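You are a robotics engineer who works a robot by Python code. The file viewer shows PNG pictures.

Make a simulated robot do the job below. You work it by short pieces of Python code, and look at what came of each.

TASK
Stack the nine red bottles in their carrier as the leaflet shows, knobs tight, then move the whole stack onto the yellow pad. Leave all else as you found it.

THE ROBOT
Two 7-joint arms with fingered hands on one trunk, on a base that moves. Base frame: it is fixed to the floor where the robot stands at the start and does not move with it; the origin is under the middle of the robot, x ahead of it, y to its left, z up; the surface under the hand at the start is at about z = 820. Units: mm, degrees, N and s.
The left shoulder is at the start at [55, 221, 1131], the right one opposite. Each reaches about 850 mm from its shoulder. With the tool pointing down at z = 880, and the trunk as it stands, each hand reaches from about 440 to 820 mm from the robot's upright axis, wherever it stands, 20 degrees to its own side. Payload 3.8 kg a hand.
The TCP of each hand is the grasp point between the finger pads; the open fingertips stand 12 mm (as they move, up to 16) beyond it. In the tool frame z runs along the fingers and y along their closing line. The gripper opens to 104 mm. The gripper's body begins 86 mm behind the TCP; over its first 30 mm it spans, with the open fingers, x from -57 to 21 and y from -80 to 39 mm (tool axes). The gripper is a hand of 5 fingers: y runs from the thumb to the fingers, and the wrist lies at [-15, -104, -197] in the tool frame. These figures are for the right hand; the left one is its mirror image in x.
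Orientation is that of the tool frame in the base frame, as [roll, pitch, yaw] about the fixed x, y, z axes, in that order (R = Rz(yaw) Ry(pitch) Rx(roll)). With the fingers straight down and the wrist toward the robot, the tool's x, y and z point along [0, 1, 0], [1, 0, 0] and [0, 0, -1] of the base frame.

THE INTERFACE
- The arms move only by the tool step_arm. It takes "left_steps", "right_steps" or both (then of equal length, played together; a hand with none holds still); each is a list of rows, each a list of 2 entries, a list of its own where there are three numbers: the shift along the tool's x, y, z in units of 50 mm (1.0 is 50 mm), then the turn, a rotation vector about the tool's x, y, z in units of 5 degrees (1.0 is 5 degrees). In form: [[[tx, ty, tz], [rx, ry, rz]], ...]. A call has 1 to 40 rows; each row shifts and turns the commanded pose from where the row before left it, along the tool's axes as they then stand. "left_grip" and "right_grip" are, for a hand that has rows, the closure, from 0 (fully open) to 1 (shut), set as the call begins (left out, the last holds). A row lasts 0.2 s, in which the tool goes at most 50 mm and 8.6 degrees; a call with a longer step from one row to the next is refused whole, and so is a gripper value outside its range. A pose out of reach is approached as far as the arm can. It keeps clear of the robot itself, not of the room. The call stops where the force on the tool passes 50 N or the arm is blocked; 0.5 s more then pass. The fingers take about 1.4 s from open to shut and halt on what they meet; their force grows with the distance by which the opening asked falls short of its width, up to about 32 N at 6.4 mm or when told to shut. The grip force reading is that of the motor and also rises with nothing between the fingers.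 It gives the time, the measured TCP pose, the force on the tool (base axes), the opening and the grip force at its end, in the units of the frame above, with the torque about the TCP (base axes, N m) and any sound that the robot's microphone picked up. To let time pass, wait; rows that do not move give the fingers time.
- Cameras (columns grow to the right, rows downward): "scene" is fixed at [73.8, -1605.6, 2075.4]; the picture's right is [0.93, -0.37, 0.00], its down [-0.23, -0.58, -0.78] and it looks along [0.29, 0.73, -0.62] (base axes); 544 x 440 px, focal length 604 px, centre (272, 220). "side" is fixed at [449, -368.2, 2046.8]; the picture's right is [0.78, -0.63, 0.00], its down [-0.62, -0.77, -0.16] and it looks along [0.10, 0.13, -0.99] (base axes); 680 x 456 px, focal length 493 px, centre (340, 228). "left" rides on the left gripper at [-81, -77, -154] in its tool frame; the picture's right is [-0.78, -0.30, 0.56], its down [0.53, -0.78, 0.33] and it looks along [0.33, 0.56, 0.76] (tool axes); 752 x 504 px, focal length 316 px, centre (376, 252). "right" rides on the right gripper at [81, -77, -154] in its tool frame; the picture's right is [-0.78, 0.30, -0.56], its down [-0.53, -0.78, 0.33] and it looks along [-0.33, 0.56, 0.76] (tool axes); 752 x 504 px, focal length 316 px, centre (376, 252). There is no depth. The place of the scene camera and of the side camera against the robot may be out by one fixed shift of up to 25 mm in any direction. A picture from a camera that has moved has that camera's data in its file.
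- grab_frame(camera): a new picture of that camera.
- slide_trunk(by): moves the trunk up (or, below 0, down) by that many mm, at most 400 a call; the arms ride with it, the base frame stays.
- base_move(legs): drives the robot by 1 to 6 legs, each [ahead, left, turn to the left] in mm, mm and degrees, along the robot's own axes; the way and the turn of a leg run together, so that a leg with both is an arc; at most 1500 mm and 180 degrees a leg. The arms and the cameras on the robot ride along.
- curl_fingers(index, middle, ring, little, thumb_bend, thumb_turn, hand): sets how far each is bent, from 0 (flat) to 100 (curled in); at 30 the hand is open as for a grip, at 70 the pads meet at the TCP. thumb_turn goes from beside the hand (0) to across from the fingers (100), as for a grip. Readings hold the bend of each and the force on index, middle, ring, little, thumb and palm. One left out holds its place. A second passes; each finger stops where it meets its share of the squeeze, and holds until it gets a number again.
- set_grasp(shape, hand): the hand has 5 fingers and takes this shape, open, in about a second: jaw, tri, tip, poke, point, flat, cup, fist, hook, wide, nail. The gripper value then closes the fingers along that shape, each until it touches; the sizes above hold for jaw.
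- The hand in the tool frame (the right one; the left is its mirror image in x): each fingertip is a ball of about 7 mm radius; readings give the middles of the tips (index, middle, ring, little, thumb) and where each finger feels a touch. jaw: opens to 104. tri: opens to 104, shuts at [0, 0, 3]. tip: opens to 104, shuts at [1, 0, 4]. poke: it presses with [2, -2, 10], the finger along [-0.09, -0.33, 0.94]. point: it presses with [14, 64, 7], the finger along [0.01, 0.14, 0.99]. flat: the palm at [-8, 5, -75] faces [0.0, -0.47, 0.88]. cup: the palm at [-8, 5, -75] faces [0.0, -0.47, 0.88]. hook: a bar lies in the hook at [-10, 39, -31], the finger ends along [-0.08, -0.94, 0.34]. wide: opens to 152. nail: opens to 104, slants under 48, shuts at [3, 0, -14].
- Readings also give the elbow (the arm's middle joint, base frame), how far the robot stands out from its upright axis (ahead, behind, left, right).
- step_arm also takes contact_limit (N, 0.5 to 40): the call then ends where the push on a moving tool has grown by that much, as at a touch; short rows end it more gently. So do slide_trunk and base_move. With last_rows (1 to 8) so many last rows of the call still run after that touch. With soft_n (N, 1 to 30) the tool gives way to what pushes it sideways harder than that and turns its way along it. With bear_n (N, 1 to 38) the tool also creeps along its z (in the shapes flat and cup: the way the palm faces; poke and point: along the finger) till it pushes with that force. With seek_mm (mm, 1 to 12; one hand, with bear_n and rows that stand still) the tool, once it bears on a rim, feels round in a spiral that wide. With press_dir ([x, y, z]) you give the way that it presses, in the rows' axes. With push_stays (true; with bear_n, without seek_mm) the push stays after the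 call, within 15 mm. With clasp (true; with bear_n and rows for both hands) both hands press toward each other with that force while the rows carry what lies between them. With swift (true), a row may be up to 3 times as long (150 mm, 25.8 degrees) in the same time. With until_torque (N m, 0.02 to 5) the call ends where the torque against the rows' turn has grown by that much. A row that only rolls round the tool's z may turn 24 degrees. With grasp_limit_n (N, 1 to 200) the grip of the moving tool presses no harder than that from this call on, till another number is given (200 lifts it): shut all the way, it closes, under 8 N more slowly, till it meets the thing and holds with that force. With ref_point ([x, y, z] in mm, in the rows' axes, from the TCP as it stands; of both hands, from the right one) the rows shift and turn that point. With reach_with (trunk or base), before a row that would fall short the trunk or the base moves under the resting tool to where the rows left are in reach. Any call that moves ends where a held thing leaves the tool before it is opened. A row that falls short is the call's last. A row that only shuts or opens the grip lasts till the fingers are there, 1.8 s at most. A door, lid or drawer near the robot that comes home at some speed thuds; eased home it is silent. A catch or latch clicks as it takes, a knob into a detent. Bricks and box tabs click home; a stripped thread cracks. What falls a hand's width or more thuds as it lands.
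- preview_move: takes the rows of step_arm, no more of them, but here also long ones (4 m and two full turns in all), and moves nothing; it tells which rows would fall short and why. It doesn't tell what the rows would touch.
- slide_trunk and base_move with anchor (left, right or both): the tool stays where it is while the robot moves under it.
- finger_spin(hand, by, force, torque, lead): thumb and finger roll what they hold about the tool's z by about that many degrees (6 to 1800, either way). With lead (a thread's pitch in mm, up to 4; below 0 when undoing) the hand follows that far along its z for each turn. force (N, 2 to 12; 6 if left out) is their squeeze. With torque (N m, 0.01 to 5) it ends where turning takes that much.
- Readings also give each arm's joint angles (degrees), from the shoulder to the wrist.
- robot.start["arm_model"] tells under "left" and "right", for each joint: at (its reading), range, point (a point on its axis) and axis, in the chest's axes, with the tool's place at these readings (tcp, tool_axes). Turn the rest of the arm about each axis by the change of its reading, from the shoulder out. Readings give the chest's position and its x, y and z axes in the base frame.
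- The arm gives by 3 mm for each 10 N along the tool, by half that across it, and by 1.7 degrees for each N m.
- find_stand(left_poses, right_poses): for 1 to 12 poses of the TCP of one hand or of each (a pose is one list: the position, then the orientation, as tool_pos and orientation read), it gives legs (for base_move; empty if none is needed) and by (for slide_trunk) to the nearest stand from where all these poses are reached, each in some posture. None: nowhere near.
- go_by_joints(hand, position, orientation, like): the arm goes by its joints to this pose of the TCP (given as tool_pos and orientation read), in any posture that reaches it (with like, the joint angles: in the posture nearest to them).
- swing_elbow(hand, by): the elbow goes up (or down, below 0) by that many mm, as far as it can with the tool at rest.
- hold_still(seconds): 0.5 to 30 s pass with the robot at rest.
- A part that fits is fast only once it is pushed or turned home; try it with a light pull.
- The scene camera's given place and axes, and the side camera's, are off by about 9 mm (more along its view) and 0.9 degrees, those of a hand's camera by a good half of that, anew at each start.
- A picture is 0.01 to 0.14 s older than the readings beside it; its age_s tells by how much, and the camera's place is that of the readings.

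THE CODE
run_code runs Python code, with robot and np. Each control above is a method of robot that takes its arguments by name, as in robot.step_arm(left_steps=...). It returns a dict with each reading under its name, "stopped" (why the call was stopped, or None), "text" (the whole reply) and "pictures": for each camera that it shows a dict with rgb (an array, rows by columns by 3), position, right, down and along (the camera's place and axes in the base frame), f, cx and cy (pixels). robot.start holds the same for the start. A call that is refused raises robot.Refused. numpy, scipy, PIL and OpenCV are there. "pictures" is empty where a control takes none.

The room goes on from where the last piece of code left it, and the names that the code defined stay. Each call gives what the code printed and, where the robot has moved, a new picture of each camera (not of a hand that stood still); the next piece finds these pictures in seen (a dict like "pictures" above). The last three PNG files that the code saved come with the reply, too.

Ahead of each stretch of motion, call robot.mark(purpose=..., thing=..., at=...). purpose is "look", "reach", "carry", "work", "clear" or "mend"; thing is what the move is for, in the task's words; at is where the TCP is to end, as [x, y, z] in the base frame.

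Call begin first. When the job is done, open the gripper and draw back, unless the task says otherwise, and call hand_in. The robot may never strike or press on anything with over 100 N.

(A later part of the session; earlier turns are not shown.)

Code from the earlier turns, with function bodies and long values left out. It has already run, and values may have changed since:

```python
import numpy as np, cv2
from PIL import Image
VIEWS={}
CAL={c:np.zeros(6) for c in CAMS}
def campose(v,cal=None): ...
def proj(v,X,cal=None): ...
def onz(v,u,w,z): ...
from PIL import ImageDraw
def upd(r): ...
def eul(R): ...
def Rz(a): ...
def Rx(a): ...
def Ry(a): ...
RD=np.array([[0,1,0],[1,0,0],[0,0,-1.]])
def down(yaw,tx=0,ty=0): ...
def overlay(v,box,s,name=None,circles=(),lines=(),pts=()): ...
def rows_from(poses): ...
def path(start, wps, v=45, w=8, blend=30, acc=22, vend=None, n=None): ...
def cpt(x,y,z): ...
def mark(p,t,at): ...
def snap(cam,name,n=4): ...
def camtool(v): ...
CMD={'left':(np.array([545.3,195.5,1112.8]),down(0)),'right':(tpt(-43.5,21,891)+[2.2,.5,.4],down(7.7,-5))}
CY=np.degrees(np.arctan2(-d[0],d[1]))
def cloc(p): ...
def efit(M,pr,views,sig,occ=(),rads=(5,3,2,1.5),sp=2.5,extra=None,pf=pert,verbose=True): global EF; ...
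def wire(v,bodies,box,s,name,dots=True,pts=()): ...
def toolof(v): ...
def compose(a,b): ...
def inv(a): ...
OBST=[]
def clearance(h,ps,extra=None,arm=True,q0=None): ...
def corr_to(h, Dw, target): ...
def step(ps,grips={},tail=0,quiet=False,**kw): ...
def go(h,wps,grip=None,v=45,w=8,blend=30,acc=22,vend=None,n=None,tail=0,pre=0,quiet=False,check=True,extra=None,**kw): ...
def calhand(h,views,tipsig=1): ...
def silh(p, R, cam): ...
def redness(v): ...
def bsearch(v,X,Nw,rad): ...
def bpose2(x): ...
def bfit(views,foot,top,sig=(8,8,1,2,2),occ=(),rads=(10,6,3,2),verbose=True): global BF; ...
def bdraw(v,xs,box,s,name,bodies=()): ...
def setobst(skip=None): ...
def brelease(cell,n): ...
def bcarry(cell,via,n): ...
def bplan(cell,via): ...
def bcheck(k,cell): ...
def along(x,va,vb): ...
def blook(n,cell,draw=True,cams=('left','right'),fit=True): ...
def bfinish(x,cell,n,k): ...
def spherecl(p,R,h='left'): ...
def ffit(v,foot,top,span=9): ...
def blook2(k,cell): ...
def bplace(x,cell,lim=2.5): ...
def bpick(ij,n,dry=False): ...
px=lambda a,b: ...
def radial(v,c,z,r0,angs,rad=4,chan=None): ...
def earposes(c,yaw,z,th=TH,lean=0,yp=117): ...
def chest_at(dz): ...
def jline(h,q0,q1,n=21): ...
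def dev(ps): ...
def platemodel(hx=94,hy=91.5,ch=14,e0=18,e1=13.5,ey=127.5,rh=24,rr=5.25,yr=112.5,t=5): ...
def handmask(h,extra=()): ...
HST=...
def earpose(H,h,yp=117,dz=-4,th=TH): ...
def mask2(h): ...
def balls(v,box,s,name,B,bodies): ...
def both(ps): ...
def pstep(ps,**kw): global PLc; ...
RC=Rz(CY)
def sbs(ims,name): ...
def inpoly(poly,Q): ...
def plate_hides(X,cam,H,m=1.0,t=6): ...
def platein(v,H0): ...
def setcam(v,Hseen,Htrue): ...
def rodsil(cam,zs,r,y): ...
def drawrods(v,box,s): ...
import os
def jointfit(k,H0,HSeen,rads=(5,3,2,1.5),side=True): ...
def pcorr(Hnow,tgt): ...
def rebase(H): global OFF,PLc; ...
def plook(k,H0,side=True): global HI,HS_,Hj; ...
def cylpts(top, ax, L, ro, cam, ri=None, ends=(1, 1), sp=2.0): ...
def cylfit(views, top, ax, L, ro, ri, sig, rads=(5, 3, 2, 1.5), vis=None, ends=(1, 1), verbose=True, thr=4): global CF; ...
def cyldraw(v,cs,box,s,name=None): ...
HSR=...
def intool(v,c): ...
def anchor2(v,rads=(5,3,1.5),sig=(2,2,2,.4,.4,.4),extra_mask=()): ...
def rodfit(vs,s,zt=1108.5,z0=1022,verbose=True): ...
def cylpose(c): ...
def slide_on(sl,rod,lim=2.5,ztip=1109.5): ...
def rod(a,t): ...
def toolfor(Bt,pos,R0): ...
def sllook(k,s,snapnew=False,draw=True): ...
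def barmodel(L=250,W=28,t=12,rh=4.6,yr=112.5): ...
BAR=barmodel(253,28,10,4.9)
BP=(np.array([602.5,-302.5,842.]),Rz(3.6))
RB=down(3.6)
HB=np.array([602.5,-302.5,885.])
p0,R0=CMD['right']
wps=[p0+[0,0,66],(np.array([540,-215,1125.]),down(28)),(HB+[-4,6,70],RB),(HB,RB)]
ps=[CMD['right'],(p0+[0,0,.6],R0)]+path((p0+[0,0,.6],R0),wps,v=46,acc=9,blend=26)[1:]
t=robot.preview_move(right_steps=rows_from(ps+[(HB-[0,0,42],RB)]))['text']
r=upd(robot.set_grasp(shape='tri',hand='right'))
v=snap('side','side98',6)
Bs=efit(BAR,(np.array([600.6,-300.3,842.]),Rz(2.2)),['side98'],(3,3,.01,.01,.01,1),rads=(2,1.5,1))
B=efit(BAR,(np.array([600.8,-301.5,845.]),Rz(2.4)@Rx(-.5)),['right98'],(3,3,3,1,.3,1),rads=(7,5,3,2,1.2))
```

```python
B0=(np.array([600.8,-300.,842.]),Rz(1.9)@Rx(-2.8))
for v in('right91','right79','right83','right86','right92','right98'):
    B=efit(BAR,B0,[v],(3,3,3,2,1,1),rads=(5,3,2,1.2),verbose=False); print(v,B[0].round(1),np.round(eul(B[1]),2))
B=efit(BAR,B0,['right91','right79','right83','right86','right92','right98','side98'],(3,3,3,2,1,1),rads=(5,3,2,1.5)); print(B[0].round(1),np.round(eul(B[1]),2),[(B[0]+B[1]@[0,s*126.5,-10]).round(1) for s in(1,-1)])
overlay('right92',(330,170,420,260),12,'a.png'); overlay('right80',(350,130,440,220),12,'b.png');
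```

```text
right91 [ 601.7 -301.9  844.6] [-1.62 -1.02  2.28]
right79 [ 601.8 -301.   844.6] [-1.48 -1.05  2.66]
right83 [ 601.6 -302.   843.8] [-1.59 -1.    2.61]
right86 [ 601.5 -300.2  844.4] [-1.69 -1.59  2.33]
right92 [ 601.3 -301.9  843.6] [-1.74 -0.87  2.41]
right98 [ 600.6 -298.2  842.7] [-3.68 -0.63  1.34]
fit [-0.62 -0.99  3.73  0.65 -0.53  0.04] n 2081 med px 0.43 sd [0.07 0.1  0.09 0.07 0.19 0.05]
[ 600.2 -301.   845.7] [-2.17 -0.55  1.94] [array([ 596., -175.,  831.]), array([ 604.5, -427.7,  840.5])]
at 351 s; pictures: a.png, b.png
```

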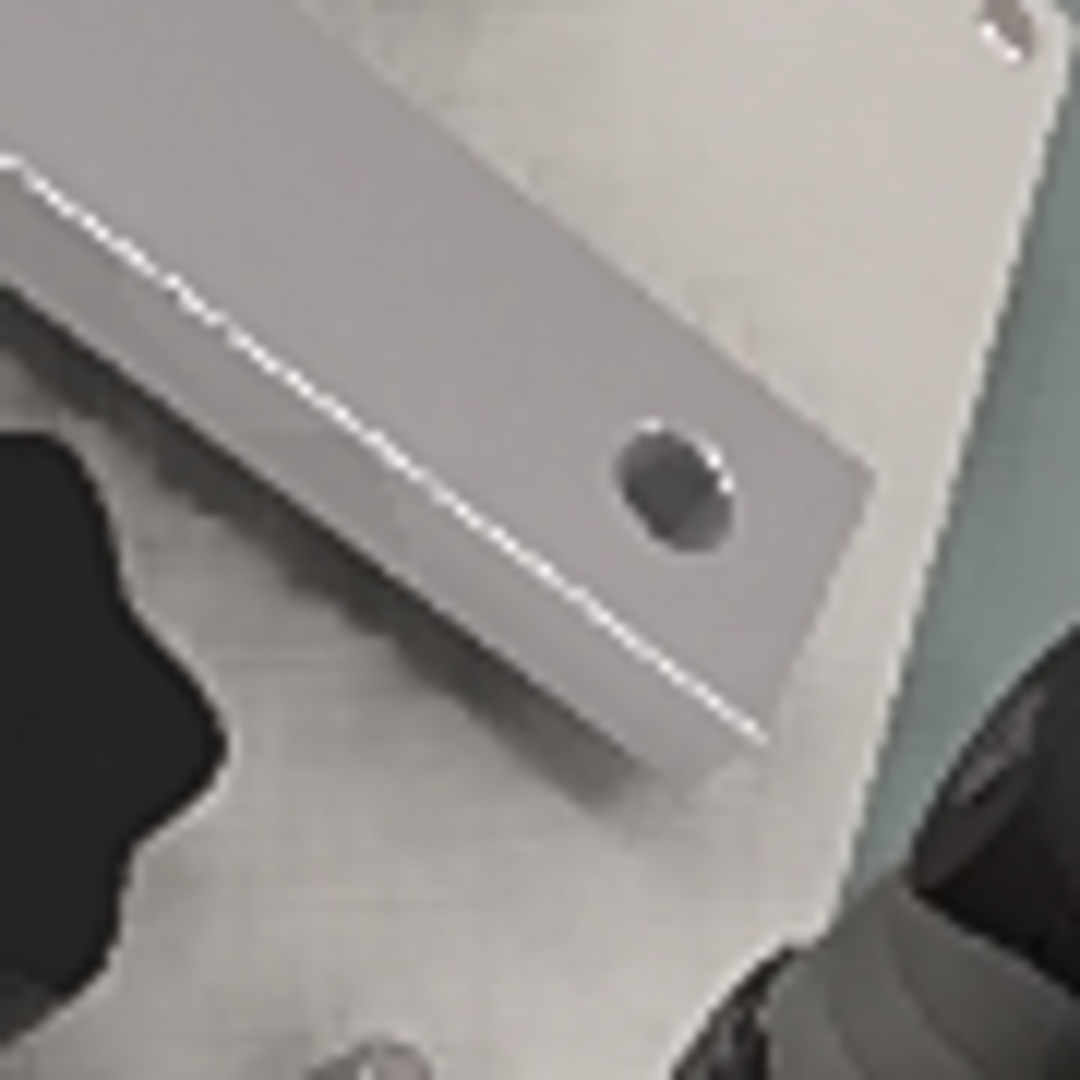

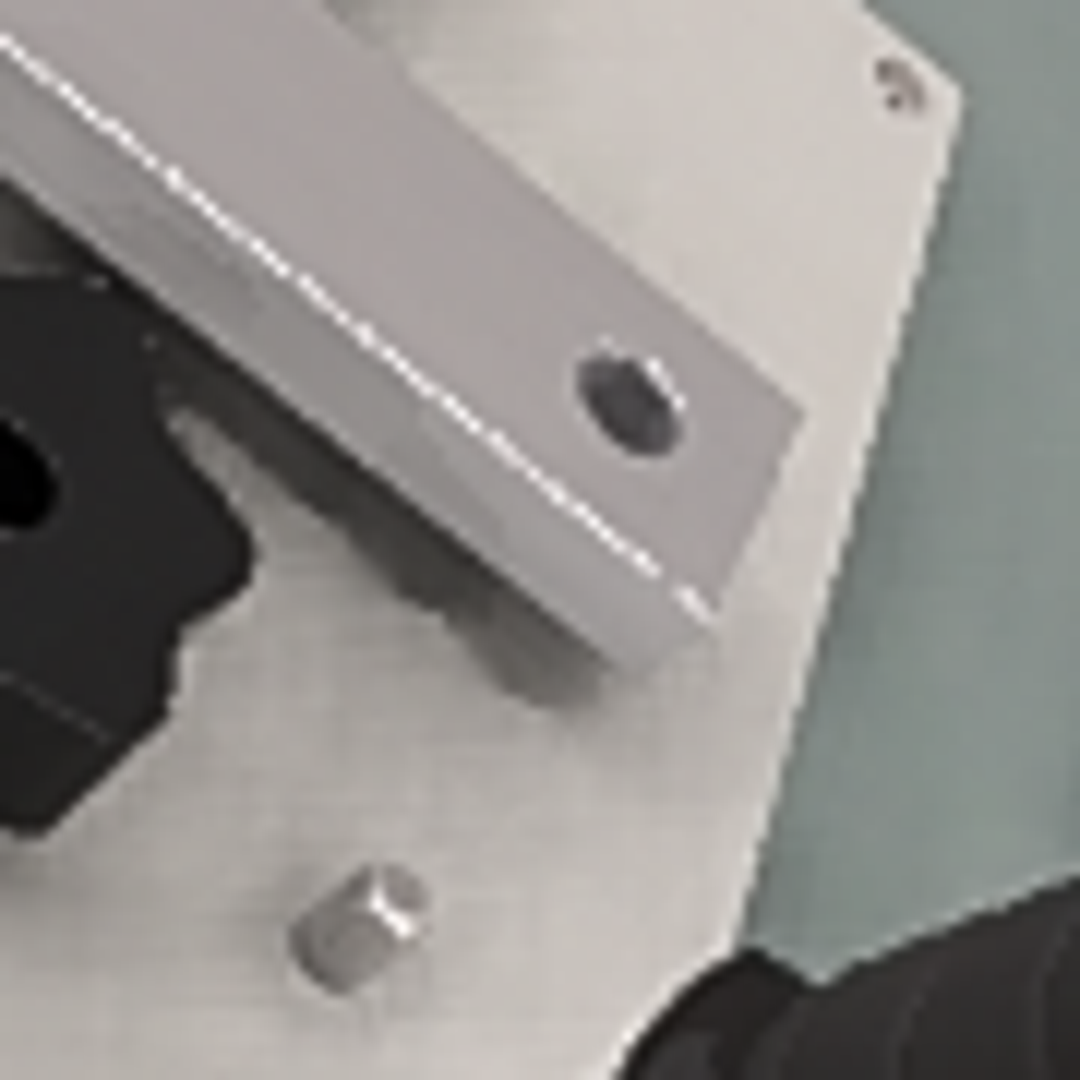

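```python
BP=(np.array([600.6,-300.8,845.8]),Rz(2.0)@Rx(-2.3)); Rg=BP[1]@RD
cur=camtool('right98'); off=CMD['right'][0]-cur[0]; print(off)
tgt=BP[0]+[0,0,-.3]+off
ps=[CMD['right']]+path(CMD['right'],[(tgt+[0,0,22],Rg),(tgt+[0,0,3],Rg)],v=14,acc=6,blend=8)+[(tgt,Rg)]
r=step({'right':ps},{'right':.56},tail=1); print(r['right_fingertips'])
v=snap('right','right99',4); VIEWS[v]['mask']=mask2('right')[:1]+[np.array([[355,250],[420,240],[420,300],[360,295]])]
B=efit(BAR,BP,[v],(3,3,2,.7,.5,1),rads=(5,3,2,1.2)); p,R=toolof(v); tp=np.array(r['right_fingertips'])[[0,1,4]]
print(B[0].round(1),np.round(eul(B[1]),2),(((p+tp@R.T)-B[0])@B[1]).round(1).tolist())
balls(v,(80,120,480,440),3,'a.png',p+tp@R.T,[(BAR,B)]);
```

```text
[ 1.9  -1.2  -0.34]
t 354.1 stopped: None
right [601.5, -302.5, 845.9] [180.0, 2.2, 92.2] F [0.4, -0.8, 0.2] T [0.0, -0.02, 0.01] gap 45.5 ff [0.1, 0.1, 0.0, 0.0, 0.0, 0.0] err [-1.  -0.5  0.7] rows 7 q [ 41  42 -44  75  38 -51  23]
[[7.7, 30.1, 4.1], [-8.8, 30.2, 3.6], [-25.1, -6.5, -54.7], [-35.8, -8.1, -62.8], [-0.5, -30.3, 3.3]]
fit [ 0.35  0.54 -1.71 -1.13 -0.67 -0.68] n 205 med px 0.17 sd [0.1  0.21 0.24 0.18 0.3  0.07]
[ 601.  -300.3  844.1] [-3.44 -0.64  1.33] [[30.4, 5.2, -2.8], [30.8, -11.3, -2.6], [-29.8, -4.0, -1.6]]
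at 354 s; pictures: scene, right, side, a.png
```

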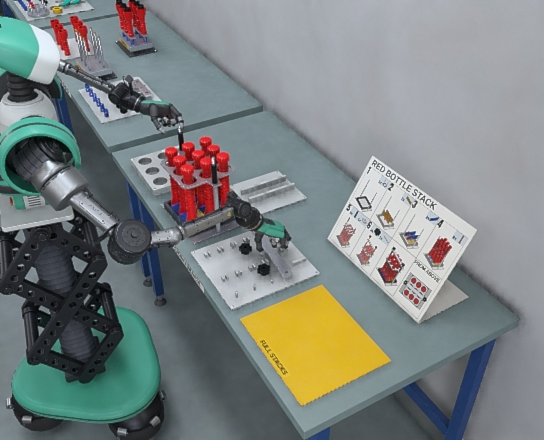

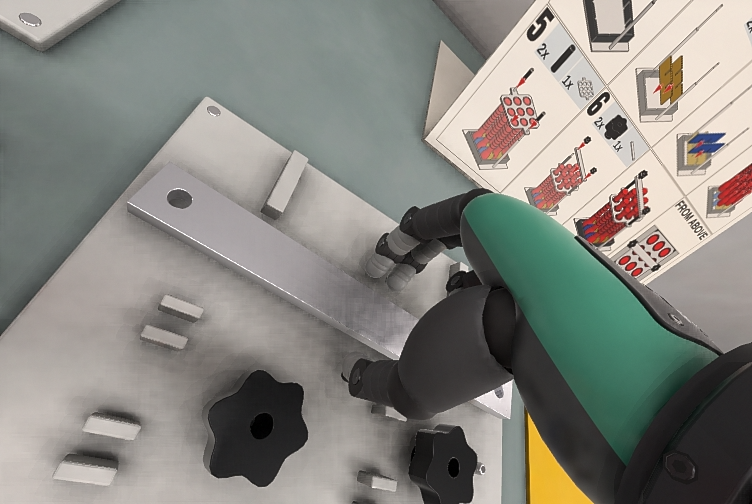

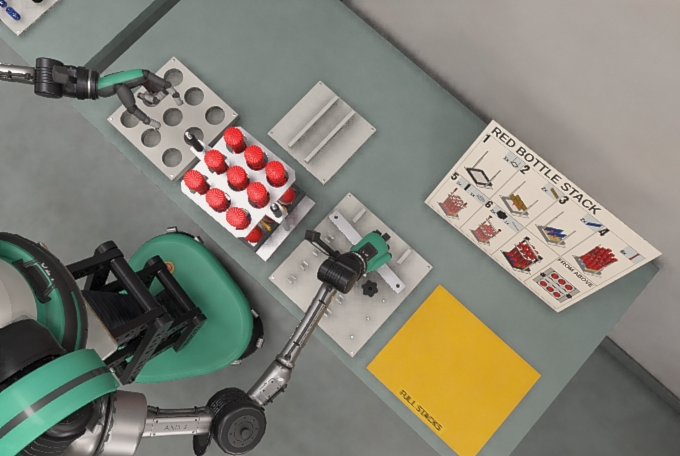

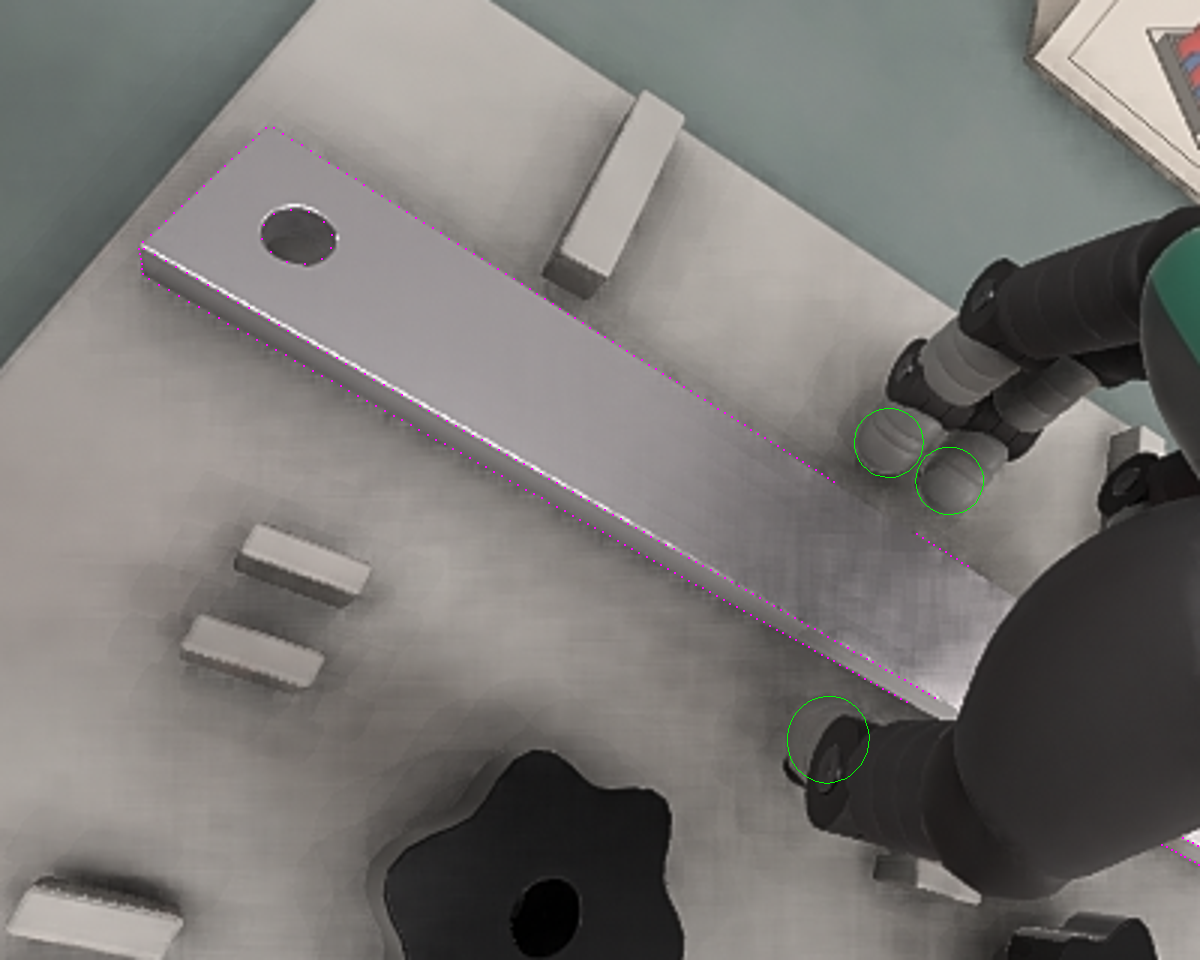

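```python
p0,R0=CMD['right']; T=(p0+[0,1.8,-1.3],R0)
r=step({'right':[CMD['right']]+[T]*5},{'right':1},grasp_limit_n=24); print(r['right_fingertips'],r.get('right_touch'))
if min(r['right_finger forces'][0],r['right_finger forces'][1])<6:
    r=upd(robot.hold_still(seconds=.5)); print(r['right_finger_gap'],r['right_finger forces'],r['right_ft_force'],r.get('right_touch'))
assert min(r['right_finger forces'][0],r['right_finger forces'][1])>5 and 22<r['right_finger_gap']<32
mark('carry','handle bar, onto the rods',cpt(0,0,1092))
r=go('right',[CMD['right'][0]+[0,0,36]],v=14,acc=6,tail=2,check=False); print(r['right_mean force'],r.get('right_touch'))
v=snap('right','right100',4); VIEWS[v]['mask']=[np.array([[752,330],[560,228],[475,180],[405,205],[365,262],[362,292],[400,305],[415,315],[395,355],[345,335],[345,385],[410,425],[505,372],[560,504],[752,504]])]
p,R=toolof(v); B0=compose((p,R),compose(inv(toolof('right99')),(B[0]+[0,-1.8,1.3],B[1])))
for W in(27.2,27.6,28):
    M=barmodel(253,W,10,4.9); Bx=efit(M,B0,[v],(3,3,3,2,1,1),rads=(5,3,2,1.2)); t=compose(inv((p,R@RD.T)),Bx); print(W,t[0].round(1),np.round(eul(t[1]),2))
sbs([wire(v,[(M,Bx)],(115,150,235,260),7,'b.png'),wire(v,[(M,Bx)],(440,340,540,450),7,'b.png')],'b.png')
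```

```text
t 355.6 stopped: None
right [600.8, -300.7, 843.6] [180.0, 2.2, 92.2] F [-0.7, 0.2, -0.6] T [-0.01, 0.01, 0.0] gap 25.6 ff [5.4, 5.8, 0.1, 0.0, 11.3, 0.0] err [-1.7 -0.5 -0.3] rows 5 q [ 40  42 -44  75  38 -51  23]
[[9.4, 17.6, 4.0], [-8.4, 17.9, 3.5], [-25.5, -6.6, -57.0], [-35.5, -8.1, -62.5], [0.5, -19.8, 3.1]] [[8.8, 14.2, 4.0], [-9.2, 12.8, 3.0], None, None, [0.4, -15.7, 3.2]]
22.4 [10.2, 10.7, 0.0, 0.1, 21.2, 0.1] [0.0, 0.4, -0.4] [[8.9, 13.7, 4.2], [-8.7, 14.0, 2.6], None, None, [-0.2, -13.7, 2.3]]
t 357.7 stopped: None
right [601.9, -300.5, 882.0] [180.0, 2.2, 92.2] F [-0.1, -0.2, -2.0] T [0.02, 0.02, 0.0] gap 21.6 ff [10.2, 10.9, 0.0, 0.0, 21.1, 0.0] err [-0.6 -0.3  2.1] rows 5 q [ 42  44 -43  80  40 -56  23]
[-0.25, -0.18, -2.1] [[8.7, 13.5, 3.5], [-8.9, 14.2, 4.7], None, None, [0.2, -13.7, 2.5]]
fit [-1.1  -0.92  1.88  2.89 -0.29  0.1 ] n 212 med px 0.11 sd [0.09 0.15 0.2  0.14 0.3  0.06]
27.2 [-1.7  0.2  1.6] [ 1.89 -0.91 -0.9 ]
fit [-0.64 -0.42  1.08  2.35  0.07 -0.13] n 216 med px 0.09 sd [0.09 0.16 0.2  0.14 0.3  0.06]
27.6 [-1.2  0.7  0.8] [ 1.36 -0.52 -1.11]
fit [-0.15  0.22  0.23  1.73  0.3  -0.39] n 212 med px 0.11 sd [0.1  0.17 0.22 0.16 0.31 0.07]
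28 [-0.7  1.4  0. ] [ 0.74 -0.26 -1.35]
at 358 s; pictures: scene, right, side, b.png
```

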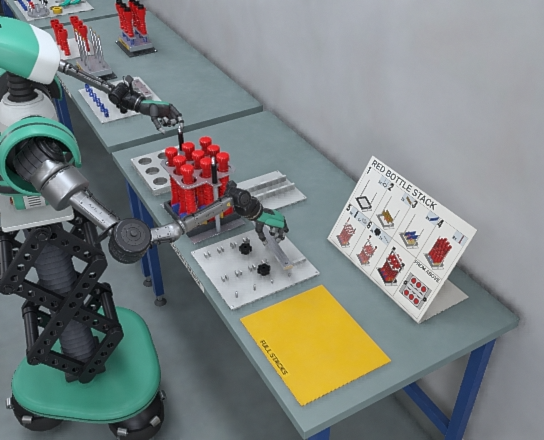

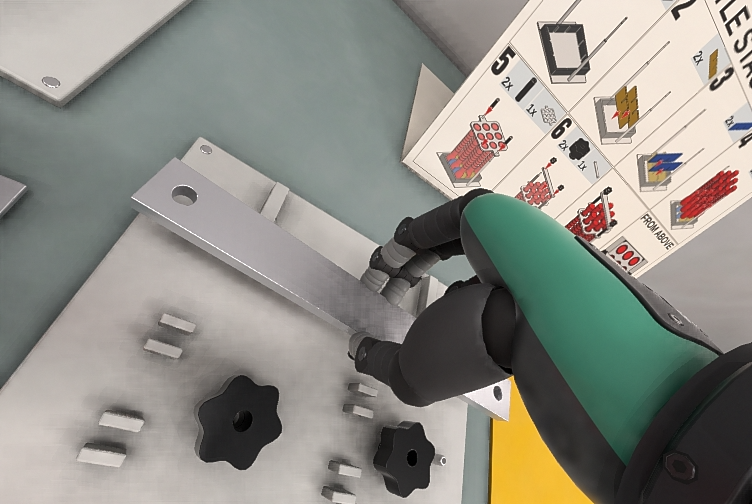

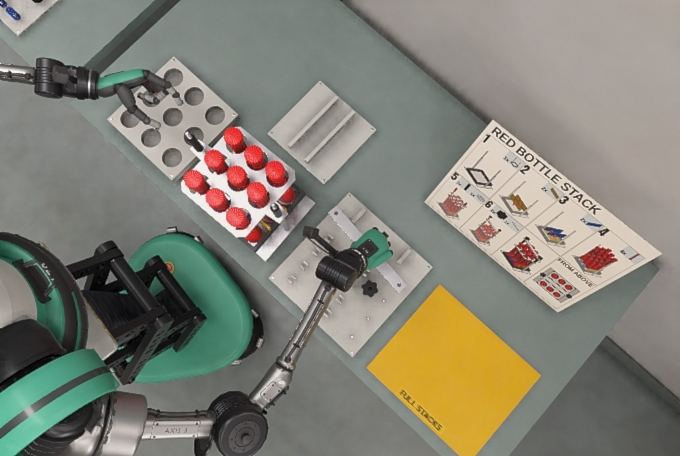

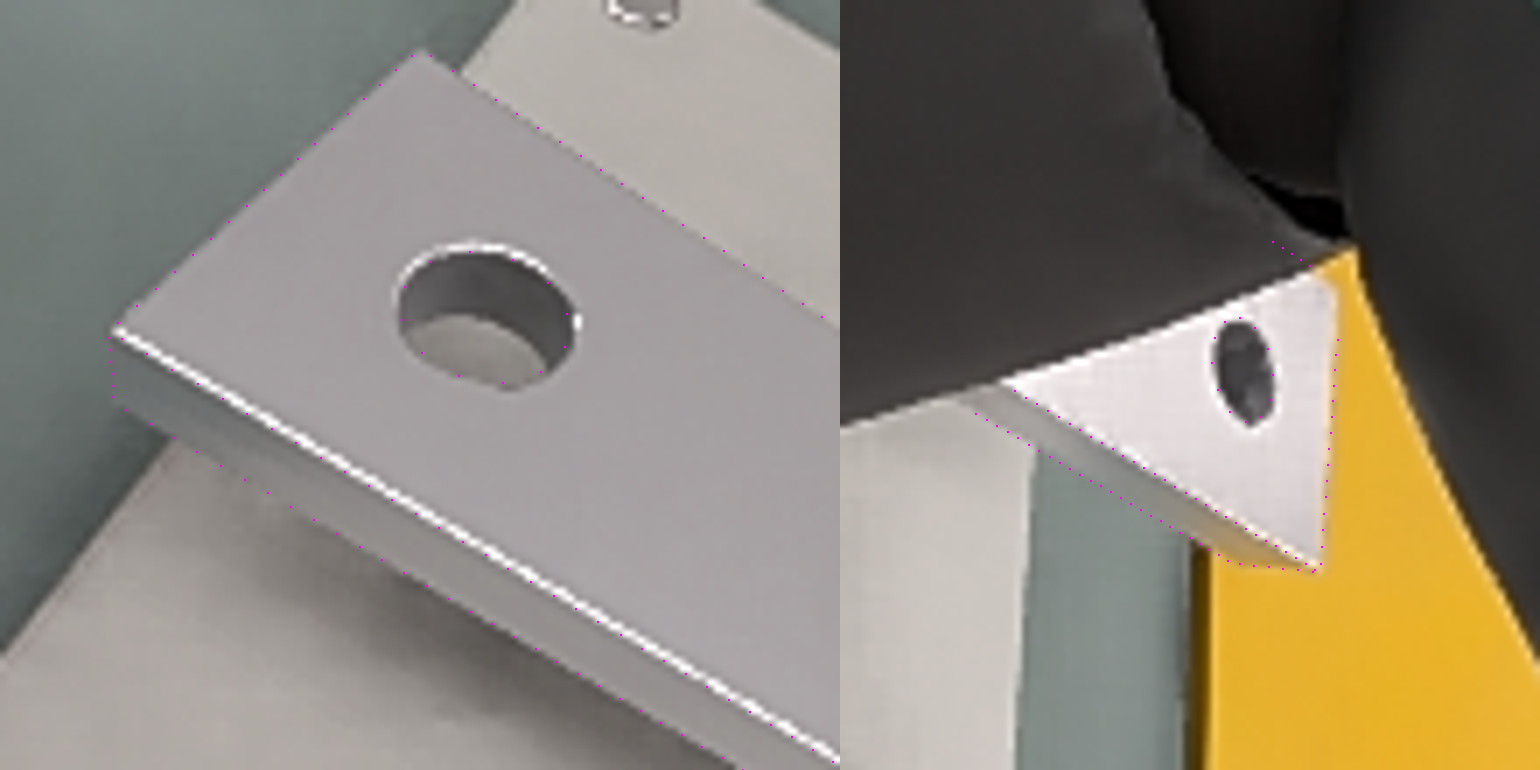

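```python
BAR=barmodel(253,27.6,10,4.9); BMASK=VIEWS['right100']['mask']
Bx=efit(BAR,B0,['right100'],(3,3,3,2,1,1),rads=(5,3,2,1.2)); BH=compose(inv(toolof('right100')),Bx)
BT=lambda p,R: compose((np.array(p,float),R),inv(BH))
BSP=np.array([[*(BH[0]+BH[1]@[a,y,-5]),7] for y in np.linspace(-120,120,21) for a in(-8,8)])
OBST[:]=[o for o in OBST if not o[0].startswith('sl')]+[(f'sl{s}',cpt(0,s*112.5,1019),cpt(0,s*112.5,1075),9) for s in(1,-1)]
wps=[BT([590,-285,1090],Rz(4)),BT([540,-170,1165],Rz(7)),BT(cpt(4,-10,1160),RC),BT(cpt(0,0,1148),RC),BT(cpt(0,0,1130),RC)]
ps=path(CMD['right'],wps,v=40,acc=9,blend=30); HS=HSR; print(len(ps),clearance('right',ps,BSP))
t=robot.preview_move(right_steps=rows_from(ps+[BT(cpt(0,0,1092),RC)]))['text']; print(t[:60]); assert t.startswith('every row')
r=step({'right':ps},tail=2); print(r['right_mean force'])
for c in('left','right','side'): snap(c,c+'101',4)
```

```text
fit [-0.64 -0.42  1.08  2.35  0.07 -0.13] n 216 med px 0.09 sd [0.09 0.16 0.2  0.14 0.3  0.06]
19 {'rodL': (5, 17, 57), 'rodR': (5, 17, 22), 'c0-1': (54, 17, 30), 'c00': (54, 17, 39), 'c01': (54, 17, 49), 'sl1': (35, 17, 57), 'sl-1': (35, 17, 22)}
every row is in reach
right fingertips at the last pose, as 
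t 361.8 stopped: None
right [463.6, -22.0, 1130.5] [-179.7, 1.7, 101.4] F [0.0, -0.8, -1.9] T [-0.01, -0.01, -0.04] gap 21.3 ff [9.6, 12.0, 0.0, 0.0, 21.5, 0.1] err [-2.2 -0.   1.3] rows 18 q [  71   26  -55  114   45 -103   54]
[0.18, -0.1, -1.95]
at 362 s; pictures: scene, right, side
```

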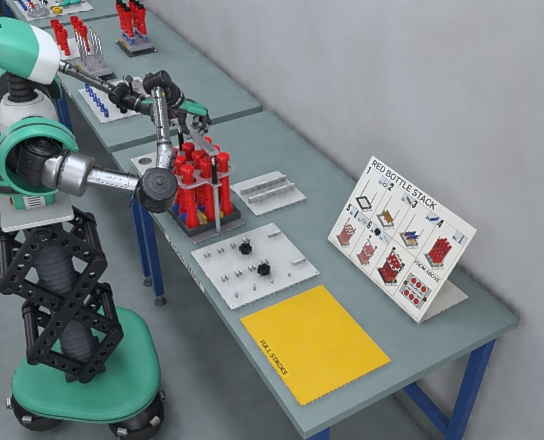

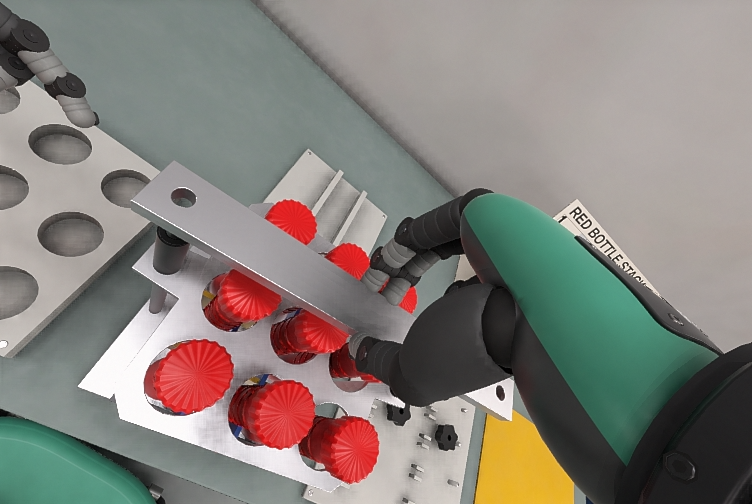

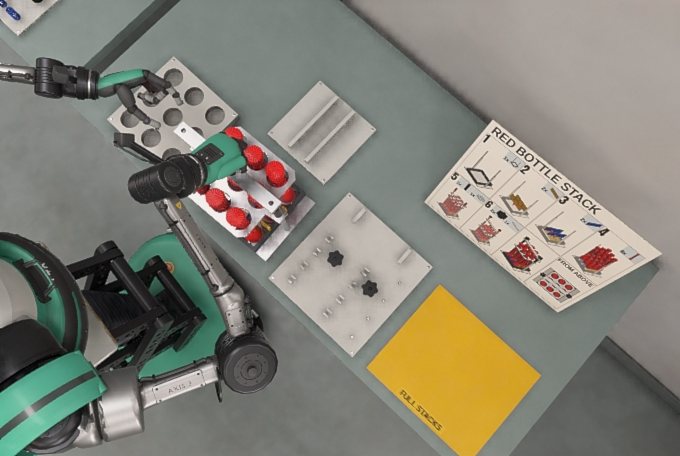

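```python
def barhull(v,B,m=4):
    X=B[0]+np.array([[a*(14+m/2),b*(126.5+m/2),c] for a in(1,-1) for b in(1,-1) for c in(1,-11)])@B[1].T
    return cv2.convexHull(proj(v,X).astype(np.float32))[:,0,:]
def barlook(k,snapnew=False,draw=True):
    vl,vr,vsd=f'left{k}',f'right{k}',f'side{k}'
    if snapnew:
        for c in('left','right','side'): snap(c,f'{c}{k}',4)
    VIEWS[vr].pop('corr',None); B=compose(toolof(vr),BH)
    anchor2(vr,extra_mask=BMASK+[barhull(vr,B)]); B=compose(toolof(vr),BH)
    anchor2(vl,extra_mask=[barhull(vl,B)])
    VIEWS[vr]['mask']=BMASK
    p,R=toolof(vr); S=HSR.copy(); X=p+S[:,:3]@R.T
    def hull(v,idx):
        cp,cR,V=campose(v); uv=proj(v,X[idx]); rr=(S[idx,3]+2)*V['f']/((X[idx]-cp)@cR[:,2]); a=np.arange(0,6.28,.5)
        return cv2.convexHull(np.vstack([u+r*np.stack([np.cos(a),np.sin(a)],1) for u,r in zip(uv,rr)]).astype(np.float32))[:,0,:]
    VIEWS[vl]['mask']=mask2('left')[:1]+[hull(vl,[0,1,2,3,4,5]),hull(vl,[6,7,8])]; VIEWS[vsd]['mask']=[hull(vsd,list(range(17)))]
    out={}
    for nm,vs in(('LR',[vl,vr]),('LRS',[vl,vr,vsd])):
        Bf=efit(BAR,B,vs,(3,3,3,1.5,1.5,1.5),rads=(5,3,2,1.2),verbose=False); out[nm]=Bf
        print(nm,cloc(Bf[0]).round(2),np.round(eul(Rz(-CY)@Bf[1]),2),'holes',[(cloc(Bf[0]+Bf[1]@[0,s*112.5,-10])-[0,s*112.5,0]).round(2).tolist() for s in(1,-1)])
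    if draw:
        ims=[]
        for v,s,w,sc in((vl,1,55,6),(vl,-1,33,10),(vr,1,55,6)):
            u=proj(v,cpt(0,s*112.5,1108)).astype(int); box=(u[0]-w,u[1]-w,min(752,u[0]+w),u[1]+w)
            im=wire(v,[(BAR,out['LR'])],box,sc,'tmp.png'); d=ImageDraw.Draw(im); cp=campose(v)[0]
            Xr=np.vstack([rodsil(cp,np.arange(1083,1109,2),4,s*112.5),rodsil(cp,np.arange(1020,1082,2),8.7,s*112.5),[cpt(3.1*np.cos(a),s*112.5+3.1*np.sin(a),1109.5) for a in np.arange(0,6.3,.4)]])
            for a,b in proj(v,Xr): d.rectangle([(a-box[0])*sc-1,(b-box[1])*sc-1,(a-box[0])*sc+1,(b-box[1])*sc+1],fill=(0,255,255))
            ims.append(im)
        sbs(ims,'a.png'); os.remove('tmp.png')
    return out
o=barlook(101); Image.fromarray(VIEWS['left101']['rgb']).save('b.png')
```

```text
right101 anchor [-0.79  0.26 -1.75 -0.04  0.01  0.25] n 332 med 0.3
left101 anchor [ 0.83  0.66 -3.14  0.22  0.06  0.31] n 814 med 0.43
LR [  -1.55   -0.53 1131.44] [-1.12 -0.4  -0.04] holes [[-1.39, -0.74, 1119.25], [-1.56, -0.7, 1123.64]]
LRS [  -1.6    -0.54 1131.52] [-1.12 -0.39 -0.04] holes [[-1.44, -0.76, 1119.33], [-1.63, -0.71, 1123.73]]
at 362 s; pictures: a.png, b.png
```

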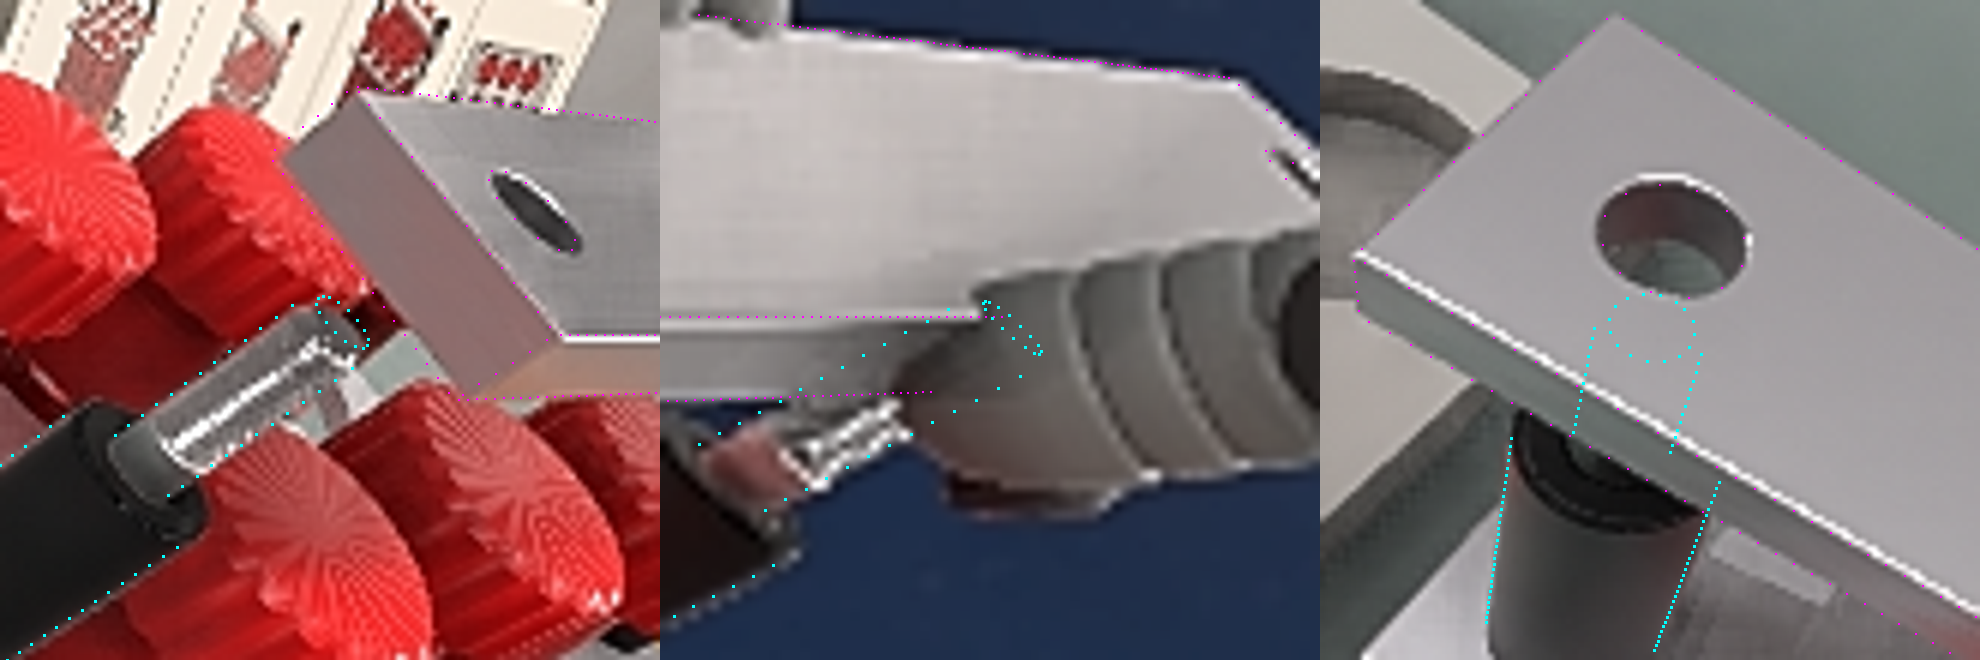

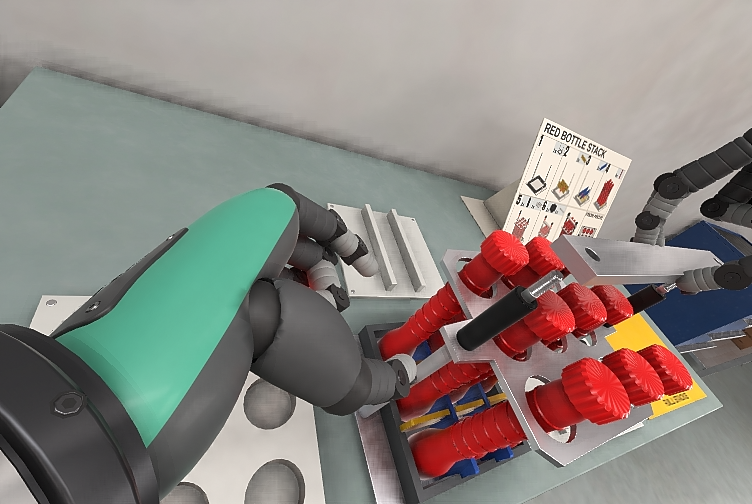

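```python
Bf=o['LRS']; BH=compose(inv(toolof('right101')),Bf)
T=corr_to('right',Bf,(cpt(-.25,-.15,1123),RC))
r=step({'right':[CMD['right'],(T[0]+[0,0,7],T[1]),(T[0]+[0,0,3],T[1]),T]},tail=1)
o=barlook(102,True)
```

```text
t 362.9 stopped: None
right [466.5, -22.7, 1120.6] [-179.0, 0.7, 102.0] F [0.0, -0.5, -1.3] T [0.01, 0.04, 0.02] gap 21.3 ff [9.6, 11.9, 0.1, 0.0, 21.5, 0.0] err [-0.6 -1.4 -0. ] rows 3 q [  69   26  -55  114   46 -101   53]
right102 anchor [ 0.01  1.67 -0.78 -0.02 -0.07  0.16] n 343 med 0.33
left102 anchor [ 0.83  0.63 -3.25  0.22  0.06  0.29] n 816 med 0.41
LR [  -0.14    0.21 1122.93] [-0.28  0.62  0.46] holes [[-1.15, 0.16, 1112.38], [0.65, 0.17, 1113.48]]
LRS [  -0.16    0.18 1122.95] [-0.28  0.63  0.46] holes [[-1.18, 0.12, 1112.4], [0.64, 0.13, 1113.51]]
at 363 s; pictures: scene, right, side, a.png
```

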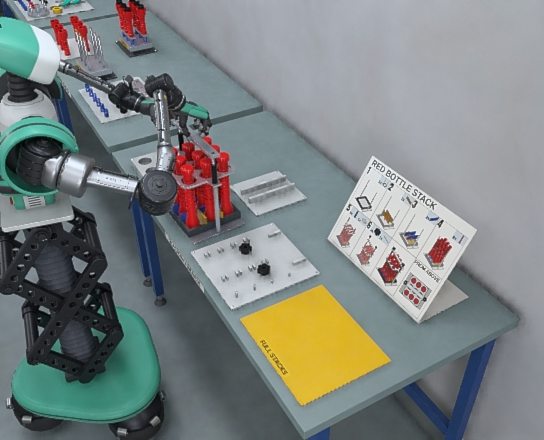

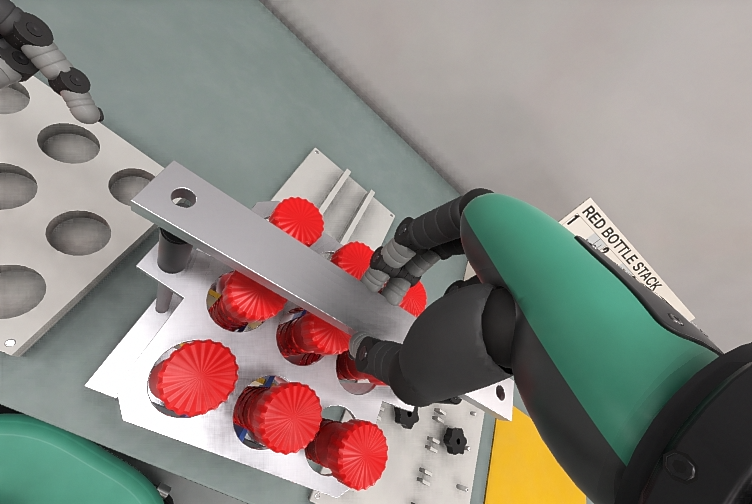

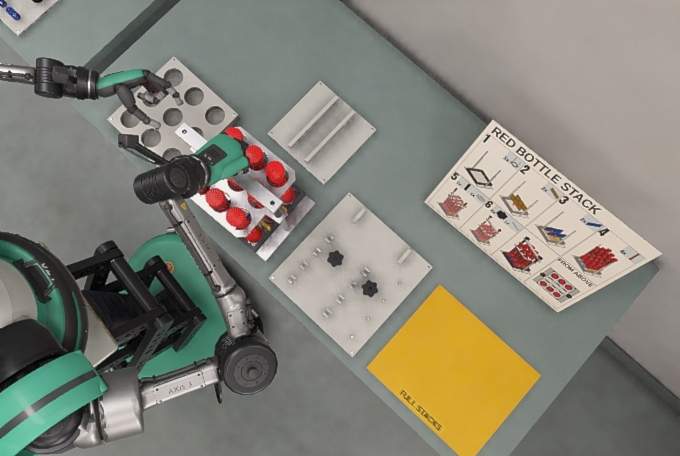

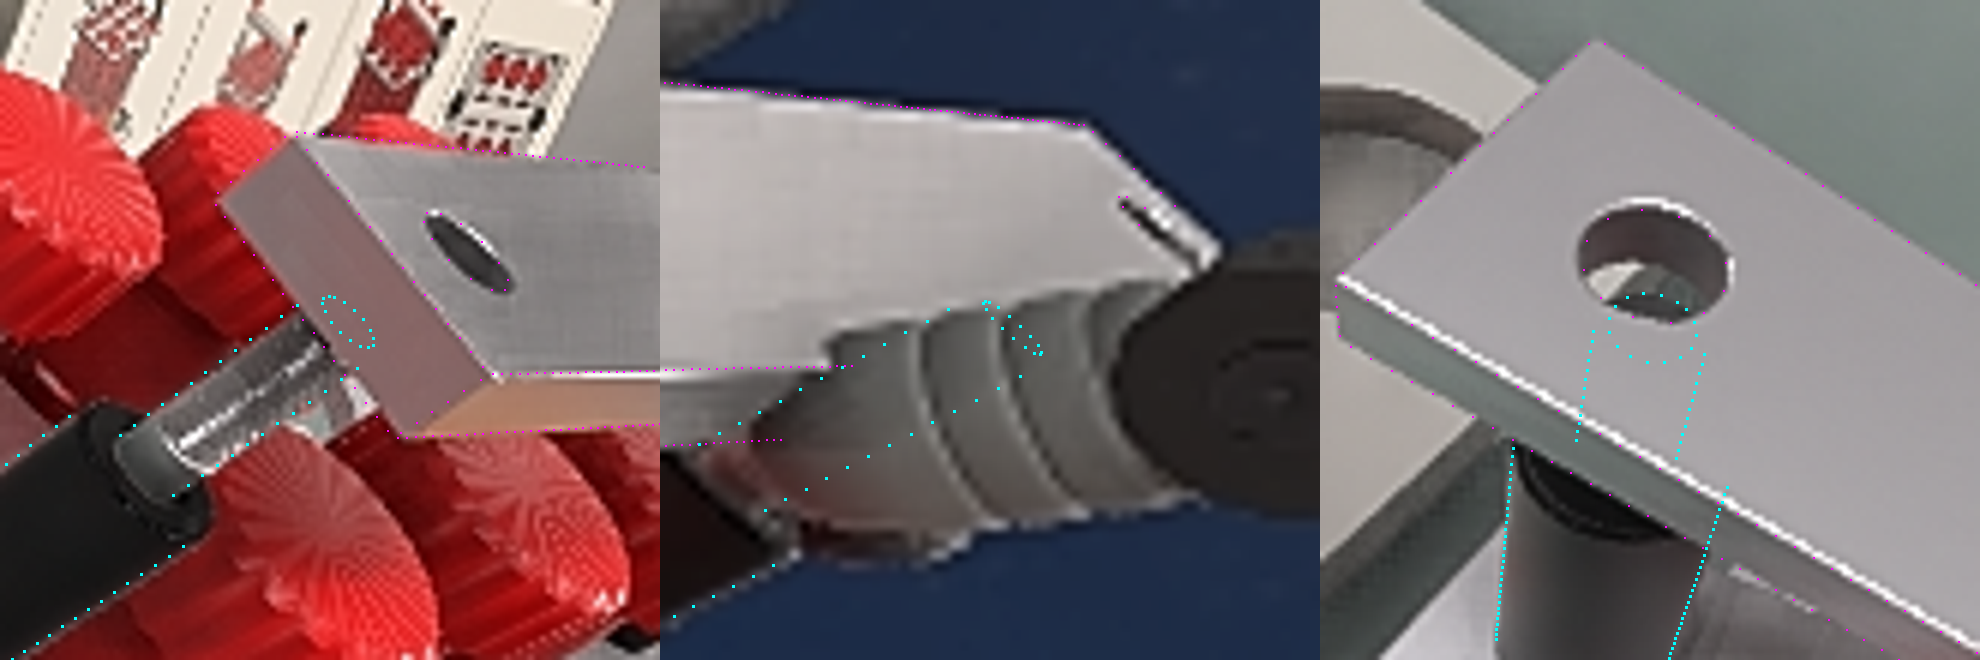

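```python
Bf=o['LRS']; T=corr_to('right',Bf,(cpt(-.25,-.1,1122.95),RC@Rz(.12)@Ry(.3)@Rx(-.15)))
zs=[.7,2,3.5,5,7,10,14,18.5,22,24.5,27,29,30.5,32,33.5]
r=step({'right':[CMD['right']]+[(T[0]-[0,0,z],T[1]) for z in zs]},contact_limit=3); print('went',round(T[0][2]-CMD['right'][0][2],1),'of',1122.95-1092)
o=barlook(103,True)
```

```text
t 366.6 stopped: stopped in row 15 (right hand): the force on the tool changed by as much as was asked; the commanded pose now lies on the row's line, as far along as the tool got
right [465.7, -21.4, 1090.4] [-179.1, 0.2, 101.5] F [0.9, 0.5, -0.2] T [0.02, 0.0, 0.01] gap 21.3 ff [9.7, 11.9, 0.0, 0.0, 21.4, 0.1] err [-1.4  0.2  3.3] rows 15 q [ 66  28 -56 115  42 -98  54]
went 30.2 of 30.950000000000045
right103 anchor [ 0.31  1.11 -1.91  0.05 -0.08  0.22] n 327 med 0.31
left103 anchor [ 0.81  0.6  -3.31  0.23  0.07  0.35] n 806 med 0.44
LR [  -0.65    0.61 1092.75] [ 0.07  0.15 -0.09] holes [[-0.5, 0.62, 1082.87], [-0.85, 0.62, 1082.62]]
LRS [  -0.74    0.58 1092.91] [ 0.01  0.26 -0.11] holes [[-0.57, 0.58, 1082.94], [-1.0, 0.58, 1082.88]]
at 367 s; pictures: scene, right, side, a.png
```

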